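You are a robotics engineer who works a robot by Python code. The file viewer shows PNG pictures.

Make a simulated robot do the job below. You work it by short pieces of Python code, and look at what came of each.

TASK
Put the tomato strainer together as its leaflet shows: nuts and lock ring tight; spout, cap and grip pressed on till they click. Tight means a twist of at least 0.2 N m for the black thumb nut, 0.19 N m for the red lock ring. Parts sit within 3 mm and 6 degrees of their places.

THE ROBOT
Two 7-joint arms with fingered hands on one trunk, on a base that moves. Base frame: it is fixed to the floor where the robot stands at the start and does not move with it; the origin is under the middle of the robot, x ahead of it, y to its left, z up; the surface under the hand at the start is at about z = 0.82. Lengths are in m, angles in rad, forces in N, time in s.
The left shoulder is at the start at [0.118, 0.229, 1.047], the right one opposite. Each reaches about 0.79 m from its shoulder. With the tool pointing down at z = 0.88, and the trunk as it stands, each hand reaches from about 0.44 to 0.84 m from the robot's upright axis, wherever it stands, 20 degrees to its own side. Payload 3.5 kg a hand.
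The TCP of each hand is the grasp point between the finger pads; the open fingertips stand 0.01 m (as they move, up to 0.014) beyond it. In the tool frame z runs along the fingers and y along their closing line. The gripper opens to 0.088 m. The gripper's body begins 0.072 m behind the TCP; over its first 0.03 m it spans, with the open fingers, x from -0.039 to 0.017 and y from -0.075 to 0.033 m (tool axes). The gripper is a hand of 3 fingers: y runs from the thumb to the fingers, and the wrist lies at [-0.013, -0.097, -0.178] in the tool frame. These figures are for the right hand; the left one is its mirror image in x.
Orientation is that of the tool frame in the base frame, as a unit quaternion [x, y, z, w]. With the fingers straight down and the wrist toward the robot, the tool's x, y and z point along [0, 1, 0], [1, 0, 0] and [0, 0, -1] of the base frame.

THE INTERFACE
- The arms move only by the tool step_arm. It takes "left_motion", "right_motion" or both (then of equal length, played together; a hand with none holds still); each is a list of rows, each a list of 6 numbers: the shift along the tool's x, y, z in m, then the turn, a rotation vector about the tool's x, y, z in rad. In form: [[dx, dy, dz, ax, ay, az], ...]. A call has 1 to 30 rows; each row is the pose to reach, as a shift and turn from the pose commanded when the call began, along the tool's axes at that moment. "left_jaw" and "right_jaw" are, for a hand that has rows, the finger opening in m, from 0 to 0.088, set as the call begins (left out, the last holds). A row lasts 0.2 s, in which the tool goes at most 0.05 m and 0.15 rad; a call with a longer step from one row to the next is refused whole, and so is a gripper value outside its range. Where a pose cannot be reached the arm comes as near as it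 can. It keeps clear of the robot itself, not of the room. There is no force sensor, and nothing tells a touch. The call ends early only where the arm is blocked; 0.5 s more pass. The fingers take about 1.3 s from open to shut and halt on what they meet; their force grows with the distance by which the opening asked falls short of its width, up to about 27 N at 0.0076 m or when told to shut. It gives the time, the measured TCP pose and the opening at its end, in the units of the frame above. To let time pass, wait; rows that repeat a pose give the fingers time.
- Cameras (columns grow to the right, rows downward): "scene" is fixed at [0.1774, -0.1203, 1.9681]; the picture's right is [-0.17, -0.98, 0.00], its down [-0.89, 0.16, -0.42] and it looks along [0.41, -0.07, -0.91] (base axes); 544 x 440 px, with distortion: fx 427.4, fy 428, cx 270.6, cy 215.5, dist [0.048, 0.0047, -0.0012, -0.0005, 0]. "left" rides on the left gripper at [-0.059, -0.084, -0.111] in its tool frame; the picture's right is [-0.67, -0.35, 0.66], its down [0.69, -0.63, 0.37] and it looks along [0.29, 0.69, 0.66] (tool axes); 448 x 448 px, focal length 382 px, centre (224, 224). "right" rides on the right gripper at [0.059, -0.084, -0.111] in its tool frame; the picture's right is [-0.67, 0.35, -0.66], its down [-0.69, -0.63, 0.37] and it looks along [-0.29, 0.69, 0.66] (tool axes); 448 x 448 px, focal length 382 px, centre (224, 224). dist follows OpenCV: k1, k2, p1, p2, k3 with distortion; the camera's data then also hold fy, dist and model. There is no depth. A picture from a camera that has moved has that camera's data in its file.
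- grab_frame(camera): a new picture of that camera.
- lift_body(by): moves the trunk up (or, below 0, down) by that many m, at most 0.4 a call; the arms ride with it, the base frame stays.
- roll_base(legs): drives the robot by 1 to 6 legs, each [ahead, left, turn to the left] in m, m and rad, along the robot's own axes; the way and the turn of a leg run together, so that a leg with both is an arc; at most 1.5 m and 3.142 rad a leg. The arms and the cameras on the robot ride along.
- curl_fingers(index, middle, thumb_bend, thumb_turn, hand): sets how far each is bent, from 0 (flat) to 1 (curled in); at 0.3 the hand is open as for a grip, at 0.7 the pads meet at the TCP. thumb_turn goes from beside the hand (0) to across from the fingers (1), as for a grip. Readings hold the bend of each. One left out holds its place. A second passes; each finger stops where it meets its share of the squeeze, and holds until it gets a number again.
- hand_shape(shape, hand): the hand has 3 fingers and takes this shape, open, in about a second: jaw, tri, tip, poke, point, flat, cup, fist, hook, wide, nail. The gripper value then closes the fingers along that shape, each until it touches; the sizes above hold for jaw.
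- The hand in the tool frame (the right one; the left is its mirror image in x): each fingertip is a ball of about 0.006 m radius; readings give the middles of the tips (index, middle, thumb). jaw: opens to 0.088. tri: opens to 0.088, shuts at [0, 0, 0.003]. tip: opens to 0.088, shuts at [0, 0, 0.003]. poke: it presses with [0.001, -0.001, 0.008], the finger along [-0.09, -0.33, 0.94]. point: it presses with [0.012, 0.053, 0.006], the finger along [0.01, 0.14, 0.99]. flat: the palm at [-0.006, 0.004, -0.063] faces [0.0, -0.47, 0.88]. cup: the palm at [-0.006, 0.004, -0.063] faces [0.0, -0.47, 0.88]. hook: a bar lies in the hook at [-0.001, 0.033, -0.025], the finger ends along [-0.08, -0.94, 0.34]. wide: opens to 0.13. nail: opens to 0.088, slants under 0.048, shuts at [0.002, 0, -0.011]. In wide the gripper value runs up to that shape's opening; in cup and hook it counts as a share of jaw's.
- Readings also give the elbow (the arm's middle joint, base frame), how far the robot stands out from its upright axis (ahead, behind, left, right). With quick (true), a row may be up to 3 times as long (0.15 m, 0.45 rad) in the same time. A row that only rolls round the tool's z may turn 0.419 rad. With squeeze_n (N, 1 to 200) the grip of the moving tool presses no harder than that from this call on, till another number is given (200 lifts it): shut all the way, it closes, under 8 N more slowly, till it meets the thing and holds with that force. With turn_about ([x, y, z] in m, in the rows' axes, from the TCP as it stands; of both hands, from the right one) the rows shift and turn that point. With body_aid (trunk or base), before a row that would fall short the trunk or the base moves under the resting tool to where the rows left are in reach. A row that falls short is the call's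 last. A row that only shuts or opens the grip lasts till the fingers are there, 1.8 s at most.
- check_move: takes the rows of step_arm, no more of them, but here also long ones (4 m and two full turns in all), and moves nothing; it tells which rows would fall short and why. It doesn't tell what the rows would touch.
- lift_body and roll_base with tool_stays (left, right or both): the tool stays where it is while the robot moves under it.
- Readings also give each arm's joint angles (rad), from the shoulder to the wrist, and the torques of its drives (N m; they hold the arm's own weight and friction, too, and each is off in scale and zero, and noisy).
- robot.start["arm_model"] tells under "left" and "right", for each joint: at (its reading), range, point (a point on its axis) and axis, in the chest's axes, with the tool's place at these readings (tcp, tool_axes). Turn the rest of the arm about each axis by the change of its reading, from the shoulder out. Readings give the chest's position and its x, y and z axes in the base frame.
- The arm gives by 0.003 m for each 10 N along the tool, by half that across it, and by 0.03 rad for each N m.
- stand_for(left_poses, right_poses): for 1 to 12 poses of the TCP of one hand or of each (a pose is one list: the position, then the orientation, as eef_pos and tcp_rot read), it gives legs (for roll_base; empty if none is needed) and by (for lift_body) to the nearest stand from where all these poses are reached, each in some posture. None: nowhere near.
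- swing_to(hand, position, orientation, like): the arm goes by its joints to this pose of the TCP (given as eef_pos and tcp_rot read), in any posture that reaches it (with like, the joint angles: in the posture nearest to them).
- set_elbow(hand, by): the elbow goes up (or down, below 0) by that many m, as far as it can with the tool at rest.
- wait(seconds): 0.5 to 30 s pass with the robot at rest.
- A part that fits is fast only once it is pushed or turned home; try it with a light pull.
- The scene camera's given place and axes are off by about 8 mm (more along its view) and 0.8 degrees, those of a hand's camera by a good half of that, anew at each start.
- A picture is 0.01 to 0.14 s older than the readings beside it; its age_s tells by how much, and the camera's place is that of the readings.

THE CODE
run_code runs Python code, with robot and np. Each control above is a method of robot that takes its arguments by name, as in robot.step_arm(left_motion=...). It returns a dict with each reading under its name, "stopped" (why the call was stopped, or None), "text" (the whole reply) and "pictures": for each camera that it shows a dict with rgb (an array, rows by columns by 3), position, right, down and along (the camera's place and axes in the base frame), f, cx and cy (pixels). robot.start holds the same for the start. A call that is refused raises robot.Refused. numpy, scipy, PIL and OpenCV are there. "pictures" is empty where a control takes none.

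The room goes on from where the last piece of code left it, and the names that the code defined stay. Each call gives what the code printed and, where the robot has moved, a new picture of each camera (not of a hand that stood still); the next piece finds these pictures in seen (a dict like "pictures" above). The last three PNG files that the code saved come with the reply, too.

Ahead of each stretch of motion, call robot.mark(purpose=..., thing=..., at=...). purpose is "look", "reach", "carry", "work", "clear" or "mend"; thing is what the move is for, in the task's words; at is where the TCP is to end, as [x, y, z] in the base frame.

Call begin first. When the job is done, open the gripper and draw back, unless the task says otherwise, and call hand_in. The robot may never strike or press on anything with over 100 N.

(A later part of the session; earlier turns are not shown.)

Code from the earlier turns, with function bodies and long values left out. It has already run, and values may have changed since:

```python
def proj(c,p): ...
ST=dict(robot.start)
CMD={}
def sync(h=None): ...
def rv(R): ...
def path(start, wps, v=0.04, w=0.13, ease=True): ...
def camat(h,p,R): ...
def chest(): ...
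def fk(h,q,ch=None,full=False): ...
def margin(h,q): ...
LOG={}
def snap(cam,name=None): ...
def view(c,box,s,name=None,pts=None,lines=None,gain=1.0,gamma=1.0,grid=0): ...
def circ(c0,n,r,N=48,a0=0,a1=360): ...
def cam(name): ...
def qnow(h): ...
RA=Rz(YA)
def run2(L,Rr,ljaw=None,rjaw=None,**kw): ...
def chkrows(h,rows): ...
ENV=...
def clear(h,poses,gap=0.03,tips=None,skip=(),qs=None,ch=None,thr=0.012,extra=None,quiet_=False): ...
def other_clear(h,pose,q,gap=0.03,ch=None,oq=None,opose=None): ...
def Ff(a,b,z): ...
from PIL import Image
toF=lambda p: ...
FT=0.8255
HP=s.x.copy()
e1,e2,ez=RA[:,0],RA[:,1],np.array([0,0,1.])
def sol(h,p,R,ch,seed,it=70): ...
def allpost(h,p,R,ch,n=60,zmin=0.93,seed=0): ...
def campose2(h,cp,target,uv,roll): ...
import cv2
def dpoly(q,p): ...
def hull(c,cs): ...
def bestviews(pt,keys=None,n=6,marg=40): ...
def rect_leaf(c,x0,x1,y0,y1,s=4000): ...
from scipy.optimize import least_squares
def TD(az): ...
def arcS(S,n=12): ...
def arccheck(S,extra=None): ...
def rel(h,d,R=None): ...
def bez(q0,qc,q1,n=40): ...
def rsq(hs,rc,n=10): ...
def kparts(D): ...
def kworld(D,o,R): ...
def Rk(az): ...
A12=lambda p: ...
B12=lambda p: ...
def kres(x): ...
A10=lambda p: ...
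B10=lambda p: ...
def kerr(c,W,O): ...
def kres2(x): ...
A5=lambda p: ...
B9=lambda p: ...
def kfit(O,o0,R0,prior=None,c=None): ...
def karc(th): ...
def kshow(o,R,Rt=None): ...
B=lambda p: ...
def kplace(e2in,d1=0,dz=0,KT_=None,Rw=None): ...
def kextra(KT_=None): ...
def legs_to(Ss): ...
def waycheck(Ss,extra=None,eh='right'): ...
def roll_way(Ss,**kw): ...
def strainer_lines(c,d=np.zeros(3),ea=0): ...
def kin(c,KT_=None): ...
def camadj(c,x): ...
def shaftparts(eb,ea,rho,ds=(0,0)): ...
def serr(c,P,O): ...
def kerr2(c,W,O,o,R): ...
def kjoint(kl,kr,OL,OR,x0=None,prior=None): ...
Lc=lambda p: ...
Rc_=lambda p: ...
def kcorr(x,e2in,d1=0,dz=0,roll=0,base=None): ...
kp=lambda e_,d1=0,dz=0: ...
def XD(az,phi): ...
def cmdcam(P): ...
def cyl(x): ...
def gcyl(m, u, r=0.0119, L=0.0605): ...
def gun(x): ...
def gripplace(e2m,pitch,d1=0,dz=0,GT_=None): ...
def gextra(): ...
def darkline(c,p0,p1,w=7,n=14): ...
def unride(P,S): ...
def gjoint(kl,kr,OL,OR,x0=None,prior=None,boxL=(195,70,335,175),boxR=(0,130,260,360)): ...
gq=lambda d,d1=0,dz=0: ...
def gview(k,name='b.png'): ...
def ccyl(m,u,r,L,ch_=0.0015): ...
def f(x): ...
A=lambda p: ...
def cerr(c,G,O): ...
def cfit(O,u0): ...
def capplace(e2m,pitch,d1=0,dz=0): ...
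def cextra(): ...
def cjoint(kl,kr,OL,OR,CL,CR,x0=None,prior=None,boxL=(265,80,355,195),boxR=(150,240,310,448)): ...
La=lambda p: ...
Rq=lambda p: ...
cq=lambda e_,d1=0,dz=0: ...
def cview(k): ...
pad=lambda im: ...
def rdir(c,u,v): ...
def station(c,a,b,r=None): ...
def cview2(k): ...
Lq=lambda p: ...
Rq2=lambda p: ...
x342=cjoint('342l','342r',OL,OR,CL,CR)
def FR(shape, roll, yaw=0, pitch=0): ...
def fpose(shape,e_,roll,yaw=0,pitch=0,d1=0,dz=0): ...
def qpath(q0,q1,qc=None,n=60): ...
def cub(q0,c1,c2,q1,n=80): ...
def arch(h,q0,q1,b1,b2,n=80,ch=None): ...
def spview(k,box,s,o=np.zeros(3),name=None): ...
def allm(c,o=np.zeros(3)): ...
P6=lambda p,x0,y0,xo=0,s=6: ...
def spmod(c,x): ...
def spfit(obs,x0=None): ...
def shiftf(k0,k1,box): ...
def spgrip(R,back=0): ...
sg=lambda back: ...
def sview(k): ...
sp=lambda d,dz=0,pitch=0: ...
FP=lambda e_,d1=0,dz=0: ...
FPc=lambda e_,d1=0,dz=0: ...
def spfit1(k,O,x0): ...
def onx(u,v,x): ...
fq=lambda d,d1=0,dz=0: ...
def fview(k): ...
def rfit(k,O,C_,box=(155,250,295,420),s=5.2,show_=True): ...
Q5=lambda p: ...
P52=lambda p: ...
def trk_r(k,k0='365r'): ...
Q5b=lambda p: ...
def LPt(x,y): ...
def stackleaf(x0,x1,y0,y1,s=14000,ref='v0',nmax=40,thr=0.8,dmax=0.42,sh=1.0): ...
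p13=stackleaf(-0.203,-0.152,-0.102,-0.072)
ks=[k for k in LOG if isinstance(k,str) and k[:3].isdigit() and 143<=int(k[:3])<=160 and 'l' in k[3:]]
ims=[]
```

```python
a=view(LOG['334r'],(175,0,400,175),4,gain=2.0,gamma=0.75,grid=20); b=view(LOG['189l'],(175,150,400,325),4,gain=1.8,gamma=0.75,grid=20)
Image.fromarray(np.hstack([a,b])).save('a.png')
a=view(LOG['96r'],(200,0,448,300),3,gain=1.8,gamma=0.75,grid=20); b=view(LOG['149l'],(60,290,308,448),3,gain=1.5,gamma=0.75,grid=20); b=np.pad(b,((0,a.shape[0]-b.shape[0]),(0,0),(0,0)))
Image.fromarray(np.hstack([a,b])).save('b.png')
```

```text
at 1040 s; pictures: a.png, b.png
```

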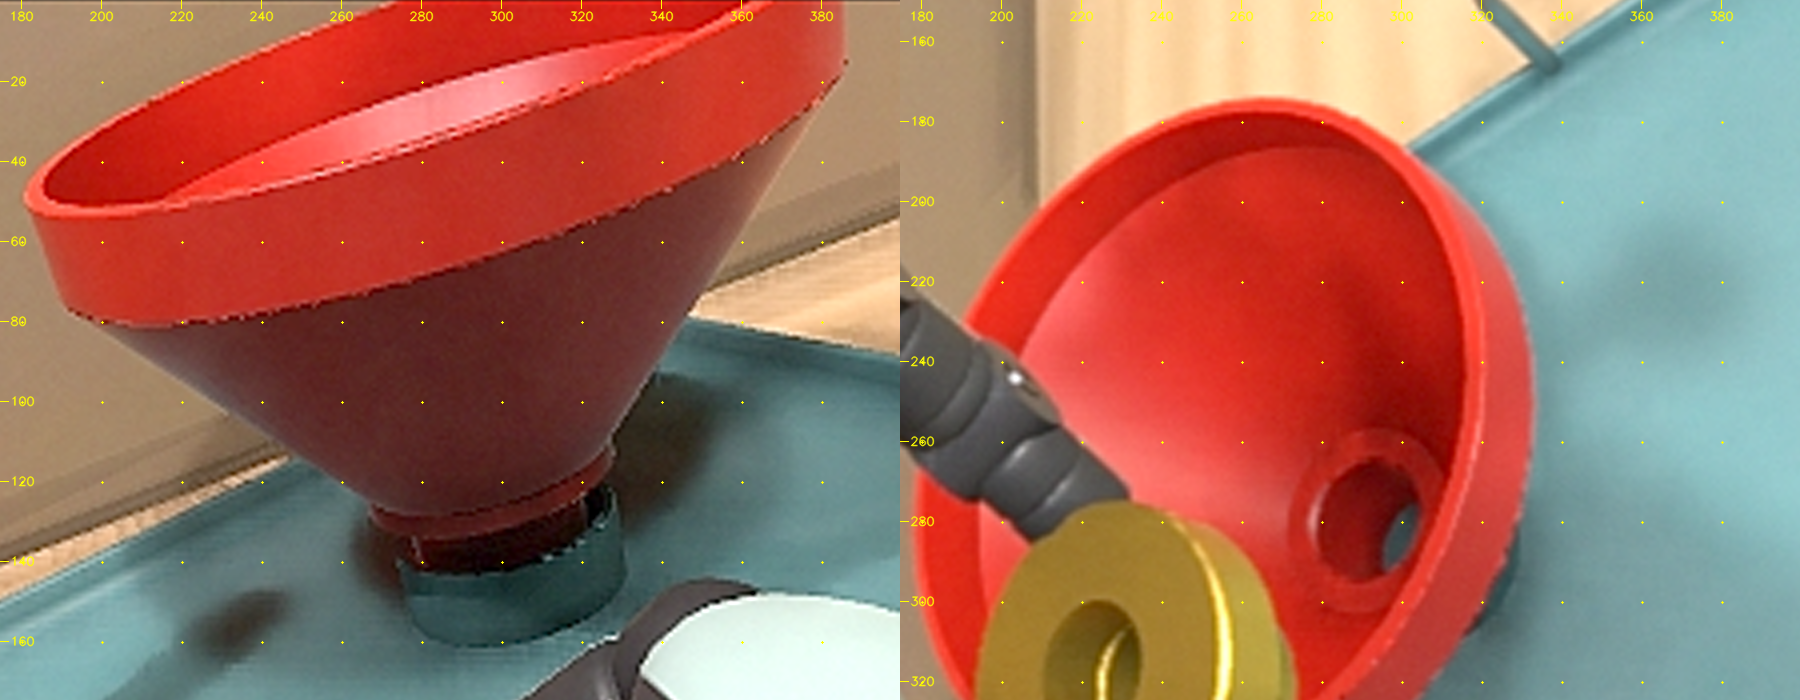

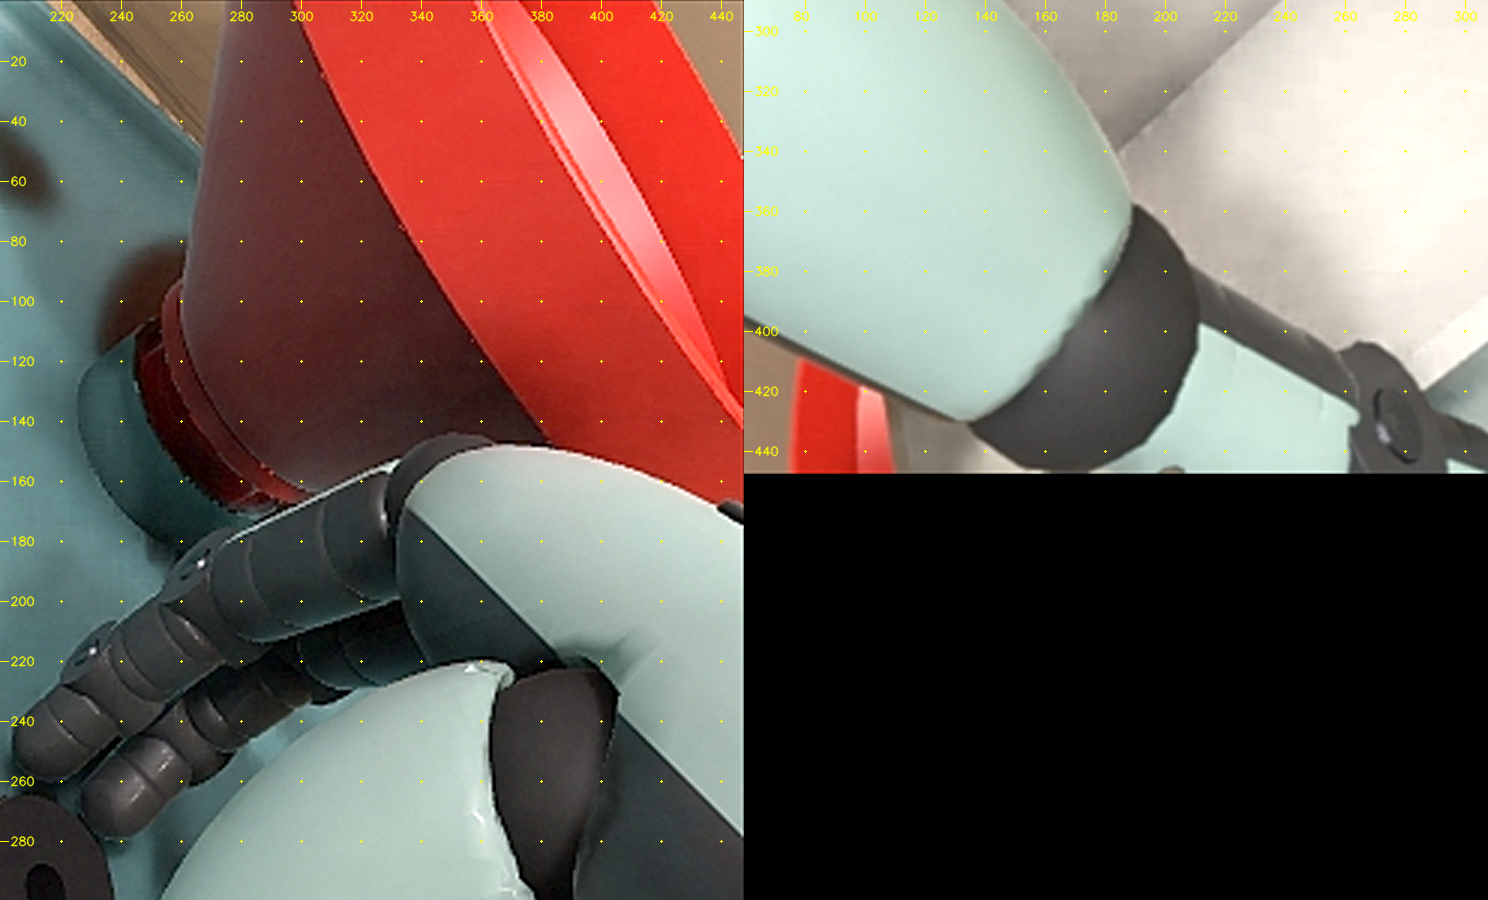

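```python
HN='R H hb w rc h0 h1 rk rs ri rf'.split(); HD=dict(zip(HN,[68.7,102,16,3,23,24,28,22,16.3,13,19.5]))
def hopc(c,o,n,D):
    C=lambda z,r:circ(o+n*z/1e3,n,r/1e3,N=120); P=lambda z,r:proj(c,C(z,r)); zb=D['H']-D['hb']
    return dict(to=P(D['H'],D['R']),ti=P(D['H'],D['R']-D['w']),bo=P(zb,D['R']),bi=P(zb,D['R']-D['w']),band=hull(c,[C(D['H'],D['R']),C(zb,D['R'])]),cone=hull(c,[C(zb,D['R']),C(D['h1'],D['rk'])]),c0=P(D['h0'],D['rc']),c1=P(D['h1'],D['rc']),
      stem=hull(c,[C(0,D['rs']),C(D['h0'],D['rs'])]),floor=P(D['h1'],D['rf']),bore=P(D['h1'],D['ri']),sbi=P(0,D['ri']),sb=P(0,D['rs']))
def axn(a,b): n=np.array([np.radians(a),np.radians(b),1]); return n/np.linalg.norm(n)
Oa={k:P6(v,175,0,0,4) for k,v in dict(to=[(25,195),(45,170),(120,118),(250,55),(380,2),(40,212),(100,219),(200,212),(320,188),(450,148),(580,98),(700,42),(770,5)],ti=[(44,187),(70,205),(130,208)],bo=[(68,310),(110,323),(190,325),(320,303),(460,265),(590,222),(720,162),(810,105),(846,65)],band=[(45,255),(845,30)],cone=[(100,332),(200,395),(300,460),(370,505),(805,120),(740,230),(670,345),(615,435)],c0=[(375,528),(420,540),(490,533),(560,510),(605,480),(613,465)],c1=[(375,512),(430,520),(500,512),(570,485),(608,452)],stem=[(418,550),(585,520)],bi=[(200,187),(330,128),(480,73),(620,38)]).items()}
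Oh={k:P6(v,175,0,0,4) for k,v in dict(hb=[(412,625),(460,645),(530,640),(600,610),(626,575)],ht=[(400,565),(450,575),(530,562),(600,525),(617,505)]).items()}
Ob={k:P6(v,175,150,900,4) for k,v in dict(to=[(1270,97),(1180,112),(1080,180),(1000,275),(920,470),(925,590),(950,680),(1350,115)],ti=[(1270,112),(1180,128),(1090,190),(1015,280),(1370,148),(1425,215),(1458,310),(1463,400),(1440,510),(1390,610),(1320,690)],bo=[(1450,185),(1505,270),(1533,380),(1525,490),(1480,600),(1410,690)],bi=[(1290,146),(1200,165),(1110,225),(1040,315),(980,510),(982,600)],floor=[(1380,428),(1320,455),(1288,520),(1305,585),(1360,612),(1430,447)],bore=[(1378,457),(1335,478),(1316,525),(1335,568),(1370,580),(1415,478)],sbi=[(1410,505),(1388,530),(1385,560)]).items()}
ca,cb=cam('334r'),cam('189l')
def f(x):
    D=dict(zip(HN,x[:11])); oa=np.array([0.826,-0.144,FT])+x[11:14]*1e-3; ob=np.array([0.8368,-0.1196,FT])+x[16:19]*1e-3
    Ka=hopc(ca,oa,axn(*x[14:16]),D); Kb=hopc(cb,ob,axn(*x[19:21]),D); oh=oa+np.r_[x[21:23]*1e-3,0]
    return np.r_[np.concatenate([dpoly(Ka[k],p) for k,p in Oa.items()]+[dpoly(Kb[k],p) for k,p in Ob.items()]),dpoly(proj(ca,circ(oh,ez,x[23]*1e-3,N=96)),Oh['hb']),dpoly(proj(ca,circ(oh+ez*x[24]*1e-3,ez,x[23]*1e-3,N=96)),Oh['ht']),x[13]*0.7,x[18]*0.7,x[11:13]*0.1,x[16:18]*0.1,x[14:16]*0.3,x[19:21]*0.3,x[21:23]*1.0]
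r_=least_squares(f,np.r_[list(HD.values()),np.zeros(12),21,14],loss='soft_l1',f_scale=0.6); x=r_.x; sd=np.sqrt(np.diag(np.linalg.inv(r_.jac.T@r_.jac)))*0.4
HD=dict(zip(HN,x[:11])); print('rms %.2f'%r_.fun.std(),{k:(round(float(v),1),round(float(s_),1)) for (k,v),s_ in zip(HD.items(),sd)},x[11:].round(1))
HOP=np.array([0.826,-0.144,FT])+x[11:14]*1e-3; print(HOP,toF(HOP),'cone half angle',np.degrees(np.arctan((HD['R']-HD['rk'])/(HD['H']-HD['hb']-HD['h1']))))
Ka=hopc(ca,HOP,axn(*x[14:16]),HD); Kb=hopc(cb,np.array([0.8368,-0.1196,FT])+x[16:19]*1e-3,axn(*x[19:21]),HD)
Image.fromarray(np.hstack([view(ca,(175,0,400,175),4,gain=2.0,gamma=0.75,lines=list(Ka.values())),view(cb,(175,150,400,325),4,gain=1.8,gamma=0.75,lines=list(Kb.values()))])).save('a.png')
```

```text
rms 0.71 {'R': (67.8, 0.2), 'H': (100.8, 0.4), 'hb': (15.9, 0.1), 'w': (3.6, 0.2), 'rc': (24.6, 0.3), 'h0': (24.9, 0.4), 'h1': (28.7, 0.4), 'rk': (23.8, 0.3), 'rs': (16.6, 0.2), 'ri': (13.8, 0.2), 'rf': (21.0, 0.2)} [-3.4  1.   2.3 -0.2  0.3 -5.1  0.2 -0.6  0.4  0.1 -0.  -0.7 22.4 15.8]
[ 0.8226 -0.143   0.8278] [ 191.3724  549.5781 -129.187 ] cone half angle 38.03767101092854
at 1040 s; pictures: a.png
```

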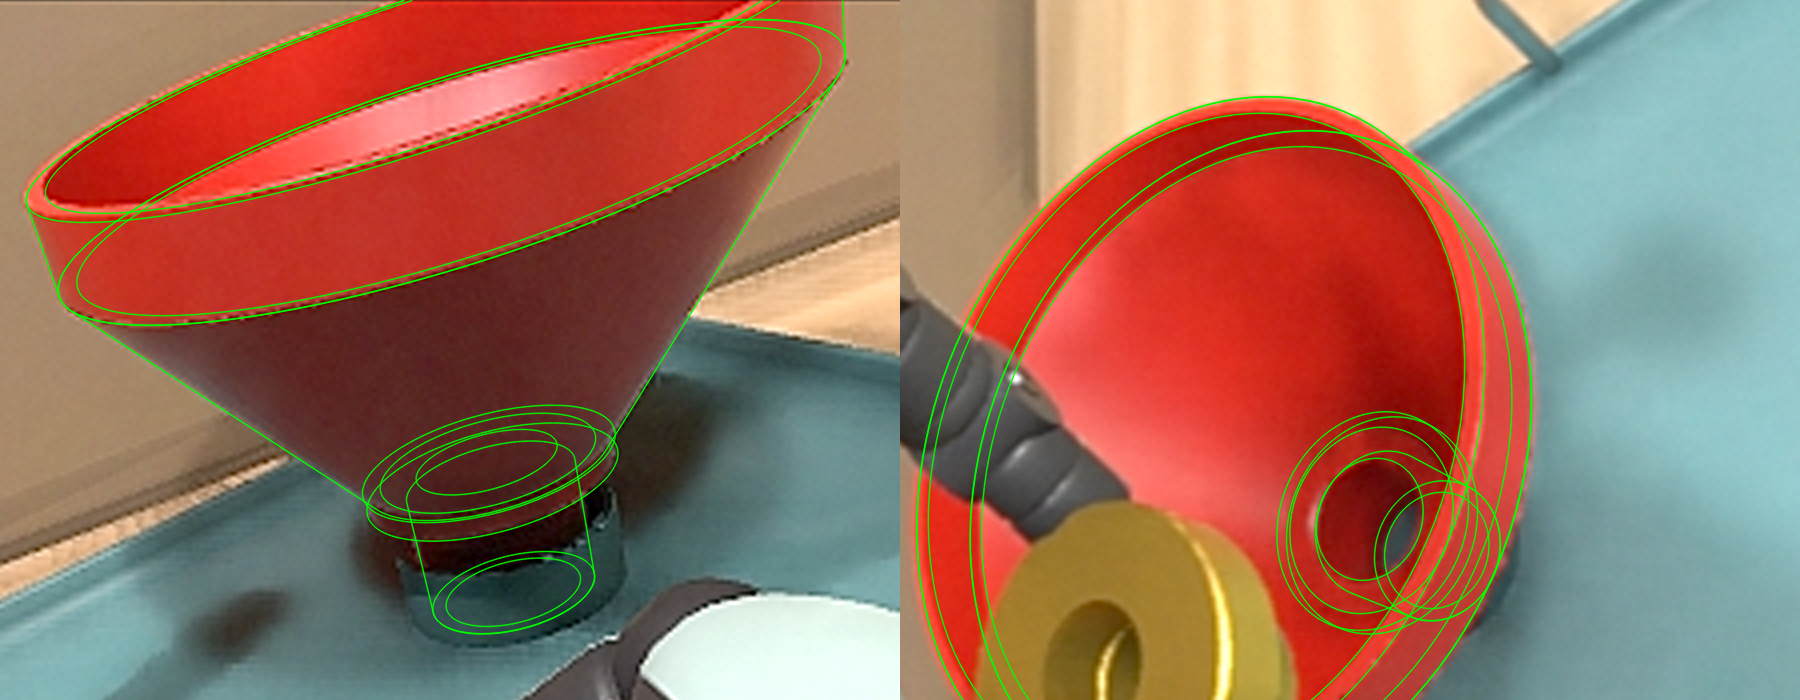

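```python
a=view(LOG['146l'],(60,140,290,400),3.5,gain=2.2,gamma=0.7,grid=20); b=view(LOG['361l'],(320,335,420,448),8,gain=2.0,gamma=0.8,grid=10); b=np.pad(b,((0,a.shape[0]-b.shape[0]),(0,0),(0,0)))
Image.fromarray(np.hstack([a,b])).save('a.png'); print(LOG['146l']['tips'])
view(LOG['342l'],(255,0,410,135),7,'b.png',gain=2.0,gamma=0.8,grid=10);
```

```text
[[-0.0045  0.0102  0.0036]
 [ 0.0094  0.0021  0.0033]
 [ 0.0001 -0.0145  0.0026]]
at 1040 s; pictures: a.png, b.png
```

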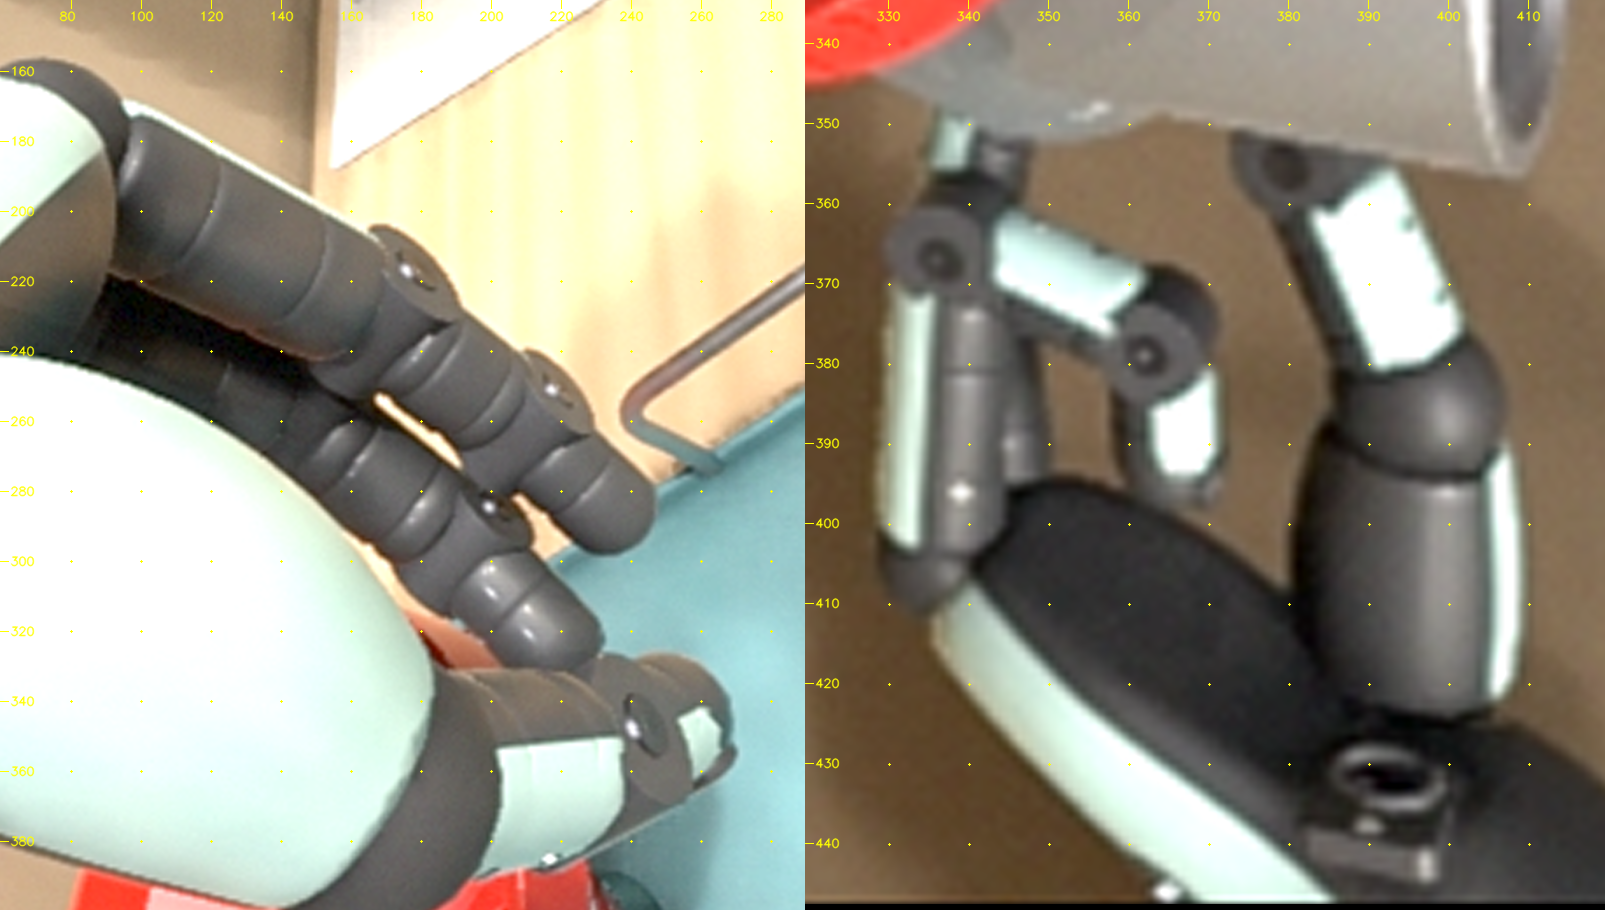

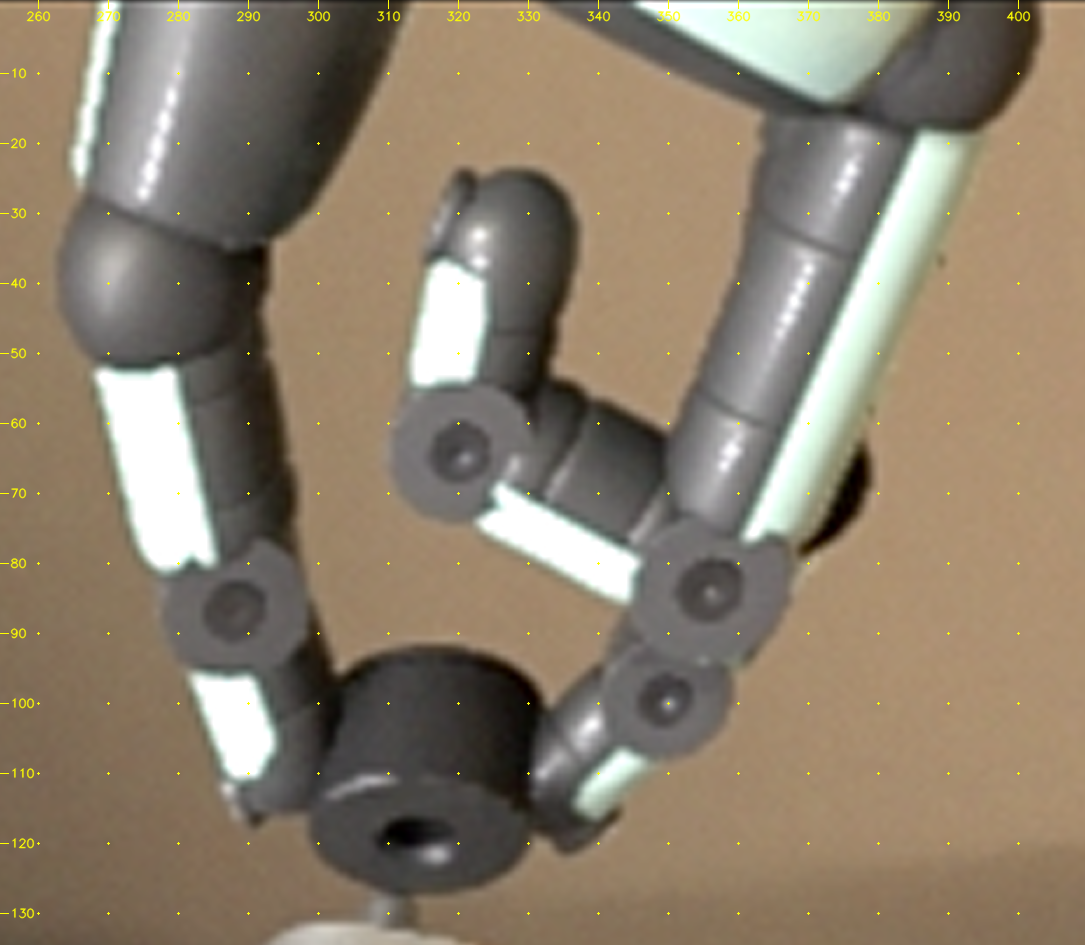

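```python
def onxk(k,u,v,x):
    c=cam(k); p,R=LOG[k]['tool']; d=R.T@rdir(c,u,v); o=R.T@(np.array(c['position'])-p); return (o+d*(x-o[0])/d[0])*1e3
for nm,(u,v,x) in dict(iPIP=(177,217,-0.0135),iDIP=(217,250,-0.0115),itip=(233.5,285,-0.0045),mDIP=(200,285,0.003),mtip=(218,320,0.0094),tIP=(243,348,-0.008)).items(): print(nm,onxk('146l',u,v,x).round(1))
# right hand seen from the left camera (342l)
c=cam('342l'); c=camadj(c,x342[13:19]); p,R=LOG['342r']['tool']; p=p+RA@x342[19:22]*1e-3
def onR(u,v,x):
    d=R.T@rdir(c,u,v); o=R.T@(np.array(c['position'])-p); return (o+d*(x-o[0])/d[0])*1e3
for nm,(u,v,x) in dict(iDIP=(349.5,99.5,-0.004),mPIP=(356,84,-0.017),mDIP=(320.5,64.5,-0.015),tIP=(288,86.5,-0.006),tMCP=(276,40,0.0),ttip=(295,107,0.002),itip=(337,112,0.002),mMCP=(383,4,-0.012)).items(): print(nm,onR(u,v,x).round(1))
```

```text
iPIP [-13.5  24.8 -28.2]
iDIP [-11.5  18.8  -7.9]
itip [-4.5 11.1  4.9]
mDIP [ 3.  13.8 -6. ]
mtip [9.4 4.7 6.2]
tIP [ -8.  -23.9 -14.6]
iDIP [ -4.   18.4 -11.4]
mPIP [-17.   18.7 -28.5]
mDIP [-15.   -3.7 -37.5]
tIP [ -6.  -22.  -17.5]
tMCP [  0.  -32.8 -44. ]
ttip [  2.  -16.1   1.1]
itip [ 2.  12.8  1.7]
mMCP [-12.   23.1 -70.4]
at 1040 s; pictures: none, as the robot has not moved
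```

```python
ch=chest(); qR=qnow('right')
def visR(uv,m=12):
    x,y=uv[:,0],uv[:,1]; ins=(x>m)&(x<448-m)&(y>m)&(y<448-m)
    return ins&((x<140)|(y<135)|((x<205)&(y<330))|((x>=205)&(x<345)&(y<225-(x-218)*0.72)))
TP=np.array([Ff(0,-50,55),Ff(0,-50,11),Ff(0,-95,33),Ff(0,-66,-75),Ff(0,-80,-62),Ff(0,25,90),Ff(0,-25,90),Ff(0,25,125),Ff(0,-25,125),Ff(0,25,70)])
res=[]
for cp in ([-240,-68,60],[-260,-68,90],[-230,-70,110],[-280,-68,50]):
  for roll in range(-180,180,15):
    for uv in ((110,200),(130,150),(170,110),(100,260),(224,100)):
        try: p,R=campose2('right',Ff(*cp),Ff(0,-40,35),uv,roll)
        except Exception as ex: continue
        c=camat('right',p,R)
        if not visR(proj(c,TP)).all(): continue
        q,e=sol('right',p,R,ch,qR,it=40)
        if e>1e-3 or margin('right',q).min()<0.2: continue
        el=fk('right',q,ch,True)[2][3]; o=clear('right',[(p,R)],gap=0.05,qs=[q],ch=ch,quiet_=True)[0]
        res.append((round(float(np.linalg.norm((q-qR)*[1.5,1.5,1.2,1,0.7,0.8,0.5])),2),cp,roll,uv,q.round(2).tolist(),toF(p).round(0).tolist(),toF(el).round(0).tolist(),o[:2]))
res.sort(key=lambda r:r[0])
for r_ in res[:12]: print(r_)
```

```text
(1.66, [-240, -68, 60], -90, (110, 200), [1.53, 2.03, -1.4, 1.99, -2.04, -0.27, -2.27], [-93.0, -103.0, 42.0], [-567.0, -121.0, 159.0], (np.float64(50.0), 'rightwall'))
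(1.69, [-260, -68, 90], -45, (100, 260), [1.44, 2.1, -1.37, 2.02, -1.87, -0.41, -1.94], [-113.0, -95.0, 58.0], [-584.0, -113.0, 167.0], (np.float64(44.8), 'rightwall'))
(1.72, [-260, -68, 90], -60, (100, 260), [1.3, 2.11, -1.18, 2.0, -2.05, -0.41, -1.97], [-111.0, -94.0, 69.0], [-582.0, -110.0, 176.0], (np.float64(44.1), 'rightwall'))
(1.76, [-260, -68, 90], -45, (110, 200), [1.08, 2.14, -1.03, 2.02, -2.03, -0.33, -1.75], [-120.0, -99.0, 37.0], [-580.0, -104.0, 189.0], (np.float64(45.8), 'rightwall'))
(1.88, [-280, -68, 50], -75, (110, 200), [1.54, 2.12, -1.62, 2.08, -1.67, -0.53, -2.1], [-134.0, -98.0, 15.0], [-592.0, -113.0, 160.0], (np.float64(46.7), 'rightwall'))
(1.9, [-230, -70, 110], -45, (100, 260), [0.86, 2.05, -0.7, 1.89, -2.34, -0.32, -1.49], [-86.0, -94.0, 66.0], [-556.0, -116.0, 176.0], (np.float64(41.3), 'rightwall'))
(1.93, [-280, -68, 50], -90, (110, 200), [1.69, 2.14, -1.69, 2.08, -1.83, -0.43, -2.25], [-133.0, -103.0, 28.0], [-600.0, -111.0, 156.0], (np.float64(46.2), 'rightwall'))
(1.95, [-260, -68, 90], -60, (110, 200), [0.89, 2.19, -0.83, 1.99, -2.06, -0.35, -1.9], [-117.0, -104.0, 50.0], [-576.0, -96.0, 205.0], (np.float64(47.2), 'rightwall'))
(2.0, [-280, -68, 50], 15, (170, 110), [1.05, 1.99, -1.33, 2.31, -1.37, -0.88, -0.83], [-153.0, 9.0, 13.0], [-557.0, -126.0, 151.0], (np.float64(42.1), 'plate'))
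(2.01, [-280, -68, 50], -75, (100, 260), [1.64, 2.09, -1.74, 2.07, -1.55, -0.71, -2.15], [-131.0, -96.0, 37.0], [-588.0, -117.0, 154.0], (np.float64(46.4), 'rightwall'))
(2.02, [-280, -68, 50], -105, (110, 200), [1.83, 2.17, -1.74, 2.09, -2.02, -0.32, -2.36], [-132.0, -105.0, 41.0], [-608.0, -110.0, 150.0], (np.float64(51.0), 'rightwall'))
(2.05, [-280, -68, 50], -90, (100, 260), [1.75, 2.12, -1.76, 2.06, -1.73, -0.62, -2.27], [-130.0, -96.0, 48.0], [-595.0, -114.0, 152.0], (np.float64(43.8), 'rightwall'))
at 1040 s; pictures: none, as the robot has not moved
```

```python
def HR(az,phi=43):
    a=np.radians(az); f_=np.radians(phi); d=e1*np.cos(a)+e2*np.sin(a); z=d*np.sin(f_)-ez*np.cos(f_); y=d*np.cos(f_)+ez*np.sin(f_); return np.c_[np.cross(y,z),y,z],d
def hgrip(o,az,phi=43,s=15,back=0):
    R,d=HR(az,phi); rr=HD['R']-1.75-s*np.sin(np.radians(38)); zz=HD['H']-HD['hb']-s*np.cos(np.radians(38))
    cpt=o-d*rr*1e-3+ez*zz*1e-3; return cpt-R@np.array([0.001,-0.0015,0.003+back*1e-3]),R
HOP=np.array([0.8235,-0.1432,FT+0.001]); HIN=Ff(0,0,90-HD['h0'])
qL=qnow('left'); print(qL.round(2))
for az in (0,-15,-30,-45):
    p,R=hgrip(HOP,az); o=allpost('left',p,R,ch,n=24,zmin=1.0)
    print('pick',az,[(q.round(2).tolist(),round(float(margin('left',q).min()),2),toF(el).round(0).tolist()) for q,el in o[:4]])
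for az in (-35,-50,-65):
    p,R=hgrip(HIN,az); o=allpost('left',p,R,ch,n=24,zmin=1.0)
    print('place',az,[(q.round(2).tolist(),round(float(margin('left',q).min()),2),toF(el).round(0).tolist()) for q,el in o[:4]])
```

```text
[ 2.47  1.05 -2.05  2.27  0.27 -0.76 -1.64]
pick 0 [([1.38, 1.54, -1.26, 2.25, 0.5, -1.56, 2.27], 0.26, [-150.0, 824.0, 87.0]), ([-1.12, 2.3, 1.16, 2.1, 0.51, -1.46, 2.48], 0.03, [-160.0, 793.0, 147.0]), ([2.42, -0.25, 2.54, 2.23, 0.47, -1.26, -1.7], 0.03, [-202.0, 353.0, 145.0])]
pick -15 [([1.19, 1.72, -1.13, 2.21, 0.16, -0.98, 2.14], 0.3, [-194.0, 856.0, 105.0]), ([1.55, 1.74, -1.55, 2.21, 0.11, -0.99, 2.25], 0.3, [-190.0, 849.0, 125.0]), ([2.23, -0.14, 2.33, 2.2, 0.47, -1.78, -1.39], 0.24, [-155.0, 383.0, 116.0]), ([2.39, 0.05, 2.53, 2.19, 2.45, 1.73, 0.41], 0.04, [-144.0, 416.0, 177.0])]
pick -30 [([0.37, 1.58, -0.18, 2.02, 0.21, -0.38, 1.53], 0.5, [-230.0, 882.0, 44.0]), ([1.35, 1.83, -1.38, 2.06, -0.46, -0.47, 2.45], 0.45, [-214.0, 863.0, 128.0]), ([2.01, 1.82, -2.11, 2.05, -0.58, -0.52, 2.6], 0.4, [-209.0, 855.0, 146.0]), ([2.08, 0.02, 2.18, 2.05, 0.6, -2.25, -1.11], 0.39, [-112.0, 428.0, 91.0])]
pick -45 [([0.5, 1.66, -0.37, 1.78, 0.25, 0.19, 1.23], 0.73, [-222.0, 877.0, 69.0]), ([0.64, 1.73, -0.58, 1.79, 0.66, 0.24, 0.85], 0.72, [-218.0, 873.0, 89.0]), ([1.14, 1.8, -1.18, 1.81, -1.99, -0.34, -2.45], 0.56, [-212.0, 864.0, 117.0]), ([0.62, 1.72, -0.55, 1.79, -2.4, -0.23, -2.15], 0.47, [-219.0, 874.0, 87.0])]
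place -35 [([1.87, -0.03, -0.67, 1.36, 0.54, -1.76, 1.49], 0.38, [-141.0, 393.0, 51.0]), ([2.51, 0.3, -1.59, 1.38, -2.77, 1.37, -1.83], 0.1, [-162.0, 439.0, 238.0])]
place -50 [([1.92, 0.28, -0.86, 1.5, 0.78, -1.39, 1.42], 0.68, [-93.0, 458.0, 87.0]), ([2.33, 0.48, -1.44, 1.51, 0.93, -1.09, 1.81], 0.64, [-113.0, 487.0, 208.0]), ([2.31, 0.48, -1.42, 1.51, -2.81, 1.1, -1.93], 0.05, [-111.0, 487.0, 205.0])]
place -65 [([2.0, 0.51, -1.06, 1.49, 0.95, -0.87, 1.19], 0.91, [-75.0, 512.0, 126.0]), ([1.77, 0.29, -0.66, 1.48, 0.92, -1.13, 0.91], 0.69, [-85.0, 475.0, 45.0]), ([2.5, 0.59, -1.78, 1.5, 0.69, -0.46, 1.89], 0.47, [-129.0, 517.0, 253.0]), ([1.94, 0.47, -0.97, 1.49, -2.68, 0.93, -2.51], 0.18, [-74.0, 505.0, 107.0])]
at 1040 s; pictures: none, as the robot has not moved
```

```python
AZH=-22
ENV['hopper']=('c',HOP+ez*0.029,HOP+ez*0.085,0.024,0.068); ENV['hoprim']=('c',HOP+ez*0.085,HOP+ez*0.101,0.068,0.068); ENV['hopstem']=('c',HOP,HOP+ez*0.029,0.0245,0.0245)
ENV['capon']=('c',Ff(0,-76,33),Ff(0,-92,33),0.011,0.011)
PRE=hgrip(HOP,AZH,back=62); qH,e=sol('left',*PRE,ch,np.array([1.5,1.76,-1.5,2.2,0,-0.8,2.3])); print(qH.round(2),e,margin('left',qH).min(),toF(fk('left',qH,ch,True)[2][3]).round(0))
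sync('left'); tp=np.array(ST['left_fingertips'])
for b1,b2 in (([0,0,0],[0,0,0]),([20,20,30],[30,0,50]),([40,20,30],[60,0,60])):
    ps,Q=arch('left',qL,qH,b1,b2,ch=ch)
    o=clear('left',ps,gap=0.088,qs=Q,ch=ch,quiet_=True)
    print(o[:3],'margin %.2f'%min(margin('left',q).min() for q in Q),[toF(p[0]).round(0).tolist() for p in ps[9::10]],'\n cam',[toF(camat('left',*p)['position']).round(0).tolist() for p in ps[9::10]])
VR=campose2('right',Ff(-240,-68,60),Ff(0,-40,35),(110,200),-90); qV,e=sol('right',*VR,ch,np.array([1.53,2.03,-1.4,1.99,-2.04,-0.27,-2.27]))
for b1,b2 in (([-60,0,0],[0,0,0]),([-70,10,0],[-10,10,0])):
    psr,Qr=arch('right',qR,qV,b1,b2,ch=ch)
    o=clear('right',psr[8:],tips=np.array(ST['right_fingertips']),qs=Qr[8:],ch=ch,quiet_=True)
    print(o[:4],'margin %.2f'%min(margin('right',q).min() for q in Qr),[toF(p[0]).round(0).tolist() for p in psr[4::8]])
print('turn',np.degrees(np.linalg.norm(rv(CMD['right'][1].T@VR[1]))))
```

```text
[ 1.49  1.99 -1.4   2.31  0.03 -0.68  2.16] 9.135045334982972e-05 0.19834119251551607 [-255.  874.  154.]
[(np.float64(19.6), 'spout', 0, 'middletip'), (np.float64(23.2), 'hoprim', 56, 'thumbtip'), (np.float64(28.0), 'hopper', 59, 'thumbtip')] margin 0.20 [[0.0, 265.0, 64.0], [37.0, 309.0, 56.0], [67.0, 357.0, 39.0], [87.0, 407.0, 20.0], [98.0, 456.0, 2.0], [103.0, 502.0, -10.0], [102.0, 545.0, -14.0], [99.0, 586.0, -9.0]] 
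 cam [[-11.0, 403.0, 111.0], [11.0, 452.0, 65.0], [11.0, 491.0, 19.0], [-3.0, 517.0, -16.0], [-21.0, 532.0, -33.0], [-36.0, 543.0, -32.0], [-43.0, 557.0, -13.0], [-44.0, 577.0, 17.0]]
[(np.float64(19.9), 'hoprim', 62, 'thumbtip'), (np.float64(20.3), 'spout', 0, 'middletip'), (np.float64(30.4), 'hopper', 64, 'thumbtip')] margin 0.20 [[7.0, 271.0, 74.0], [50.0, 317.0, 75.0], [84.0, 366.0, 66.0], [106.0, 415.0, 50.0], [117.0, 461.0, 32.0], [118.0, 505.0, 16.0], [112.0, 546.0, 2.0], [99.0, 586.0, -9.0]] 
 cam [[-4.0, 409.0, 122.0], [23.0, 460.0, 85.0], [28.0, 499.0, 45.0], [16.0, 524.0, 14.0], [-2.0, 538.0, -4.0], [-20.0, 546.0, -6.0], [-34.0, 557.0, 3.0], [-44.0, 577.0, 17.0]]
[(np.float64(12.8), 'hoprim', 64, 'thumbtip'), (np.float64(20.3), 'spout', 0, 'middletip'), (np.float64(25.3), 'hopper', 66, 'thumbtip')] margin 0.20 [[14.0, 271.0, 75.0], [62.0, 317.0, 77.0], [100.0, 366.0, 69.0], [125.0, 415.0, 54.0], [135.0, 461.0, 37.0], [133.0, 505.0, 20.0], [121.0, 546.0, 5.0], [99.0, 586.0, -9.0]] 
 cam [[3.0, 409.0, 122.0], [36.0, 460.0, 86.0], [45.0, 499.0, 48.0], [35.0, 524.0, 18.0], [16.0, 538.0, 1.0], [-5.0, 546.0, -2.0], [-24.0, 557.0, 5.0], [-44.0, 577.0, 17.0]]
[(np.float64(19.9), 'capon', 0, 'thumbtip'), (np.float64(24.7), 'crankhub', 0, 'thumbtip'), (np.float64(28.3), 'shaft', 0, 'thumbtip'), (np.float64(35.5), 'bush', 0, 'thumbtip')] margin 0.53 [[-15.0, -98.0, 31.0], [-28.0, -114.0, 33.0], [-38.0, -126.0, 36.0], [-45.0, -133.0, 39.0], [-51.0, -137.0, 42.0], [-56.0, -137.0, 44.0], [-61.0, -134.0, 45.0], [-67.0, -128.0, 46.0], [-75.0, -119.0, 45.0], [-87.0, -108.0, 43.0]]
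[(np.float64(21.7), 'capon', 0, 'thumbtip'), (np.float64(24.5), 'crankhub', 0, 'thumbtip'), (np.float64(29.8), 'shaft', 0, 'thumbtip'), (np.float64(34.1), 'bush', 0, 'thumbtip')] margin 0.53 [[-17.0, -96.0, 31.0], [-33.0, -110.0, 33.0], [-44.0, -120.0, 36.0], [-52.0, -126.0, 39.0], [-58.0, -130.0, 42.0], [-63.0, -130.0, 44.0], [-67.0, -128.0, 45.0], [-72.0, -123.0, 46.0], [-79.0, -116.0, 45.0], [-88.0, -107.0, 43.0]]
turn 172.14341196754006
at 1040 s; pictures: none, as the robot has not moved
```

```python
res=[]; R0=CMD['right'][1]
TP=np.array([Ff(0,-50,55),Ff(0,-50,11),Ff(0,-95,33),Ff(0,-66,-70),Ff(0,-74,-62),Ff(0,24,90),Ff(0,-24,90),Ff(0,20,115),Ff(0,-20,115)])
for cp in ([-240,-68,60],[-260,-72,90],[-230,-75,110],[-280,-75,60],[-250,-90,100],[-280,-90,110]):
  for roll in range(-180,180,15):
    for uv in ((110,200),(130,150),(170,110),(100,260),(224,100),(110,110),(280,90)):
        p,R=campose2('right',Ff(*cp),Ff(0,-40,35),uv,roll); ang=np.degrees(np.linalg.norm(rv(R0.T@R)))
        if ang>110: continue
        c=camat('right',p,R)
        if not visR(proj(c,TP)).all(): continue
        q,e=sol('right',p,R,ch,qR,it=50)
        if e>1e-3 or margin('right',q).min()<0.12: continue
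        el=fk('right',q,ch,True)[2][3]; o=clear('right',[(p,R)],gap=0.05,qs=[q],ch=ch,quiet_=True)[0]
        res.append((round(ang),cp,roll,uv,q.round(2).tolist(),toF(p).round(0).tolist(),toF(el).round(0).tolist(),o[:2]))
res.sort(key=lambda r:r[0])
for r_ in res[:14]: print(r_)
for b1,b2 in (([0,0,30],[-10,0,90]),([0,-10,50],[-10,-10,110]),([-10,0,40],[-30,0,70])):
    ps,Q=arch('left',qL,qH,b1,b2,ch=ch)
    o=clear('left',ps,gap=0.088,qs=Q,ch=ch,quiet_=True)
    print(o[:3],'margin %.2f'%min(margin('left',q).min() for q in Q),[toF(p[0]).round(0).tolist() for p in ps[9::10]])
```

```text
(52, [-250, -90, 100], 60, (170, 110), [1.63, 2.1, -1.65, 2.34, -1.6, -0.46, -0.29], [-136.0, 4.0, 63.0], [-587.0, -116.0, 156.0], (np.float64(37.7), 'nutN'))
(53, [-280, -90, 110], 60, (170, 110), [2.56, 2.4, -2.39, 2.36, -0.3, 0.19, -2.16], [-166.0, 1.0, 67.0], [-644.0, -101.0, 61.0], (np.float64(67.3), 'nutN'))
(54, [-250, -90, 100], 135, (110, 200), [0.76, 2.36, -0.51, 2.37, -0.64, -0.22, 0.42], [-114.0, -21.0, 96.0], [-579.0, -60.0, 251.0], (np.float64(52.0), 'nutN'))
(58, [-260, -72, 90], 60, (170, 110), [1.34, 2.08, -1.43, 2.38, -1.32, -0.58, -0.66], [-140.0, 12.0, 49.0], [-577.0, -116.0, 164.0], (np.float64(36.1), 'nutN'))
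(59, [-280, -90, 110], 60, (224, 100), [1.72, 2.18, -1.75, 2.38, -1.6, -0.6, -0.29], [-162.0, 4.0, 88.0], [-610.0, -107.0, 155.0], (np.float64(64.8), 'nutN'))
(61, [-250, -90, 100], 45, (170, 110), [1.66, 2.09, -1.71, 2.26, -1.91, -0.47, -0.25], [-140.0, 0.0, 45.0], [-585.0, -117.0, 154.0], (np.float64(35.4), 'nutN'))
(63, [-280, -90, 110], 45, (170, 110), [2.52, 2.37, -2.38, 2.28, -0.29, 0.32, -2.49], [-169.0, -4.0, 50.0], [-641.0, -103.0, 70.0], (np.float64(65.5), 'nutN'))
(67, [-260, -72, 90], 45, (170, 110), [1.37, 2.08, -1.48, 2.31, -1.59, -0.54, -0.68], [-143.0, 6.0, 32.0], [-578.0, -117.0, 162.0], (np.float64(34.9), 'nutN'))
(67, [-280, -75, 60], 30, (170, 110), [1.17, 2.03, -1.42, 2.34, -1.39, -0.85, -0.68], [-156.0, 8.0, 27.0], [-566.0, -122.0, 158.0], (np.float64(47.4), 'nutN'))
(67, [-280, -90, 110], 45, (224, 100), [1.76, 2.17, -1.82, 2.3, -1.93, -0.61, -0.23], [-167.0, 4.0, 70.0], [-609.0, -109.0, 151.0], (np.float64(64.2), 'plate'))
(74, [-280, -90, 110], 30, (170, 110), [2.51, 2.35, -2.37, 2.2, -0.39, 0.44, -2.7], [-172.0, -14.0, 34.0], [-636.0, -106.0, 76.0], (np.float64(64.8), 'plate'))
(75, [-250, -90, 100], 30, (224, 100), [1.54, 2.03, -1.61, 2.16, -2.0, -0.67, -0.29], [-141.0, 3.0, 47.0], [-570.0, -122.0, 153.0], (np.float64(32.0), 'plate'))
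(76, [-280, -75, 60], 15, (170, 110), [1.17, 2.04, -1.43, 2.27, -1.55, -0.8, -0.78], [-157.0, 0.0, 11.0], [-567.0, -121.0, 158.0], (np.float64(45.0), 'plate'))
(80, [-280, -75, 60], 15, (224, 100), [1.11, 1.99, -1.37, 2.24, -1.55, -0.95, -0.7], [-158.0, 11.0, 29.0], [-557.0, -127.0, 150.0], (np.float64(43.5), 'plate'))
[(np.float64(19.6), 'spout', 0, 'middletip'), (np.float64(42.7), 'hoprim', 64, 'thumbtip'), (np.float64(47.5), 'stip', 0, 'middletip')] margin 0.19 [[-0.0, 265.0, 76.0], [36.0, 309.0, 81.0], [64.0, 357.0, 76.0], [83.0, 407.0, 65.0], [94.0, 456.0, 50.0], [98.0, 502.0, 33.0], [99.0, 545.0, 13.0], [99.0, 586.0, -9.0]]
[(np.float64(19.2), 'spout', 0, 'middletip'), (np.float64(45.9), 'hoprim', 67, 'thumbtip'), (np.float64(47.1), 'stip', 0, 'middletip')] margin 0.19 [[-0.0, 262.0, 83.0], [36.0, 303.0, 92.0], [64.0, 350.0, 90.0], [83.0, 400.0, 80.0], [94.0, 449.0, 64.0], [98.0, 496.0, 44.0], [99.0, 542.0, 20.0], [99.0, 586.0, -9.0]]
[(np.float64(19.6), 'spout', 0, 'middletip'), (np.float64(46.4), 'hoprim', 79, 'indextip'), (np.float64(47.5), 'stip', 0, 'middletip')] margin 0.16 [[-4.0, 265.0, 78.0], [29.0, 309.0, 82.0], [55.0, 357.0, 76.0], [72.0, 407.0, 61.0], [83.0, 456.0, 44.0], [88.0, 502.0, 26.0], [93.0, 545.0, 8.0], [99.0, 586.0, -9.0]]
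at 1040 s; pictures: none, as the robot has not moved
```

```python
VR=campose2('right',Ff(-250,-88,98),Ff(0,-40,35),(170,110),50); qV,e=sol('right',*VR,ch,np.array([1.65,2.09,-1.7,2.28,-1.8,-0.47,-0.26]))
psr,Qr=arch('right',qR,qV,[-70,0,0],[-10,0,0],ch=ch); psr[-1]=VR
o=clear('right',psr[6:],tips=np.array(ST['right_fingertips']),qs=Qr[6:],ch=ch,quiet_=True); print(o[:4],'margin %.2f'%min(margin('right',q).min() for q in Qr),[toF(p[0]).round(0).tolist() for p in psr[4::8]])
Rr=path(CMD['right'],psr[1::2],v=0.022,w=0.11)
ps,Q=arch('left',qL,qH,[0,0,30],[-10,0,90],ch=ch); ps[-1]=PRE
L=path(CMD['left'],ps[1::2],v=0.03,w=0.135); print(len(L),len(Rr))
print(min(other_clear('left',ps[i],Q[i],0.05,ch,Qr[min(79,i*2)],psr[min(79,i*2)]) for i in range(0,80,6)))
okR=chkrows('right',Rr); okL=chkrows('left',L)
```

```text
[(np.float64(13.6), 'capon', 0, 'thumbtip'), (np.float64(18.2), 'crankhub', 0, 'thumbtip'), (np.float64(21.3), 'plate', 63, 'indextip'), (np.float64(21.8), 'shaft', 0, 'thumbtip')] margin 0.22 [[-18.0, -94.0, 27.0], [-34.0, -104.0, 22.0], [-46.0, -109.0, 20.0], [-55.0, -108.0, 21.0], [-63.0, -102.0, 23.0], [-71.0, -91.0, 25.0], [-81.0, -76.0, 29.0], [-92.0, -56.0, 34.0], [-108.0, -33.0, 40.0], [-129.0, -7.0, 47.0]]
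32 13
(np.float64(0.296), 'middletip', 'middletip')
right 13 rows: every row is in reach
left 32 rows: every row is in reach
at 1040 s; pictures: scene
```

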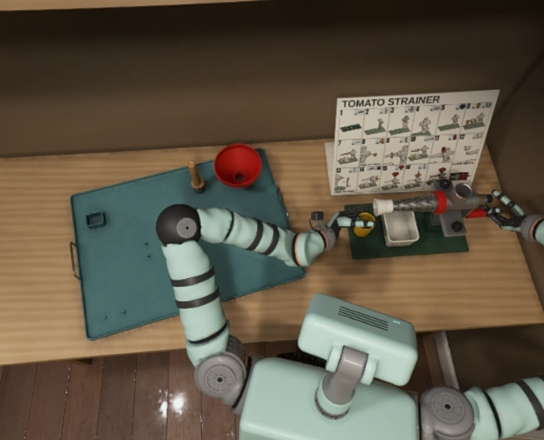

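```python
psr,Qr=arch('right',qR,qV,[-70,0,28],[-25,0,25],ch=ch); psr[-1]=VR
o=clear('right',psr[4:],tips=np.array(ST['right_fingertips']),qs=Qr[4:],ch=ch,quiet_=True); print(o[:4],'margin %.2f'%min(margin('right',q).min() for q in Qr))
Rr=path(CMD['right'],psr[1::2],v=0.018,w=0.09); print(len(Rr))
if chkrows('right',Rr) and o[0][0]>10:
    robot.mark(purpose='reach',thing='hopper',at=PRE[0].round(4).tolist())
    n=max(len(Rr),18); r=run2(L[:n],Rr,ljaw=0.05); print(r['text'].split('\n')[0],'elbows',toF(ST['left_elbow']).round(0),toF(ST['right_elbow']).round(0))
    j=np.argmin([np.linalg.norm(p[0]-CMD['left'][0]) for p in ps]); print('plan q',Q[j].round(2)); nL=n
    snap('left','373l'); snap('right','373r'); view(LOG['373r'],(0,0,448,300),3.3,'a.png',gain=1.4,gamma=0.85,grid=20)
```

```text
[(np.float64(16.3), 'capon', 0, 'thumbtip'), (np.float64(19.0), 'crankhub', 0, 'thumbtip'), (np.float64(22.2), 'crank', 0, 'indextip'), (np.float64(24.4), 'shaft', 0, 'thumbtip')] margin 0.22
15
right 15 rows: every row is in reach
left t 1045.6 pos [ 0.7062 -0.2612  1.0192] err [2.5034 1.5047 0.046 ] rot err [ 0.0176 -0.1243  0.1622] gap 0.05 
   q [1.789, 1.574, -1.37, 2.297, 0.48, -0.717, 0.056] tau [9.42, 3.07, 5.81, -1.35, -0.34, -0.1, -0.05]
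right t 1045.6 pos [ 0.4384 -0.6519  1.0051] err [ 2.4807 -1.6398 -1.4145] rot err [ 0.1336 -0.2761  0.1151] gap 0.0475 
   q [0.038, 1.232, 0.384, 2.22, -1.421, 0.417, -1.333] tau [2.8, 11.19, 4.21, 1.08, 0.11, -0.46, -0.07]
t: 1045.6 elbows [-151.  810.  142.] [-600. -120.  -38.]
plan q [ 2.12  1.59 -1.74  2.3   0.36 -0.67  0.21]
at 1046 s; pictures: scene, right, left, a.png
```

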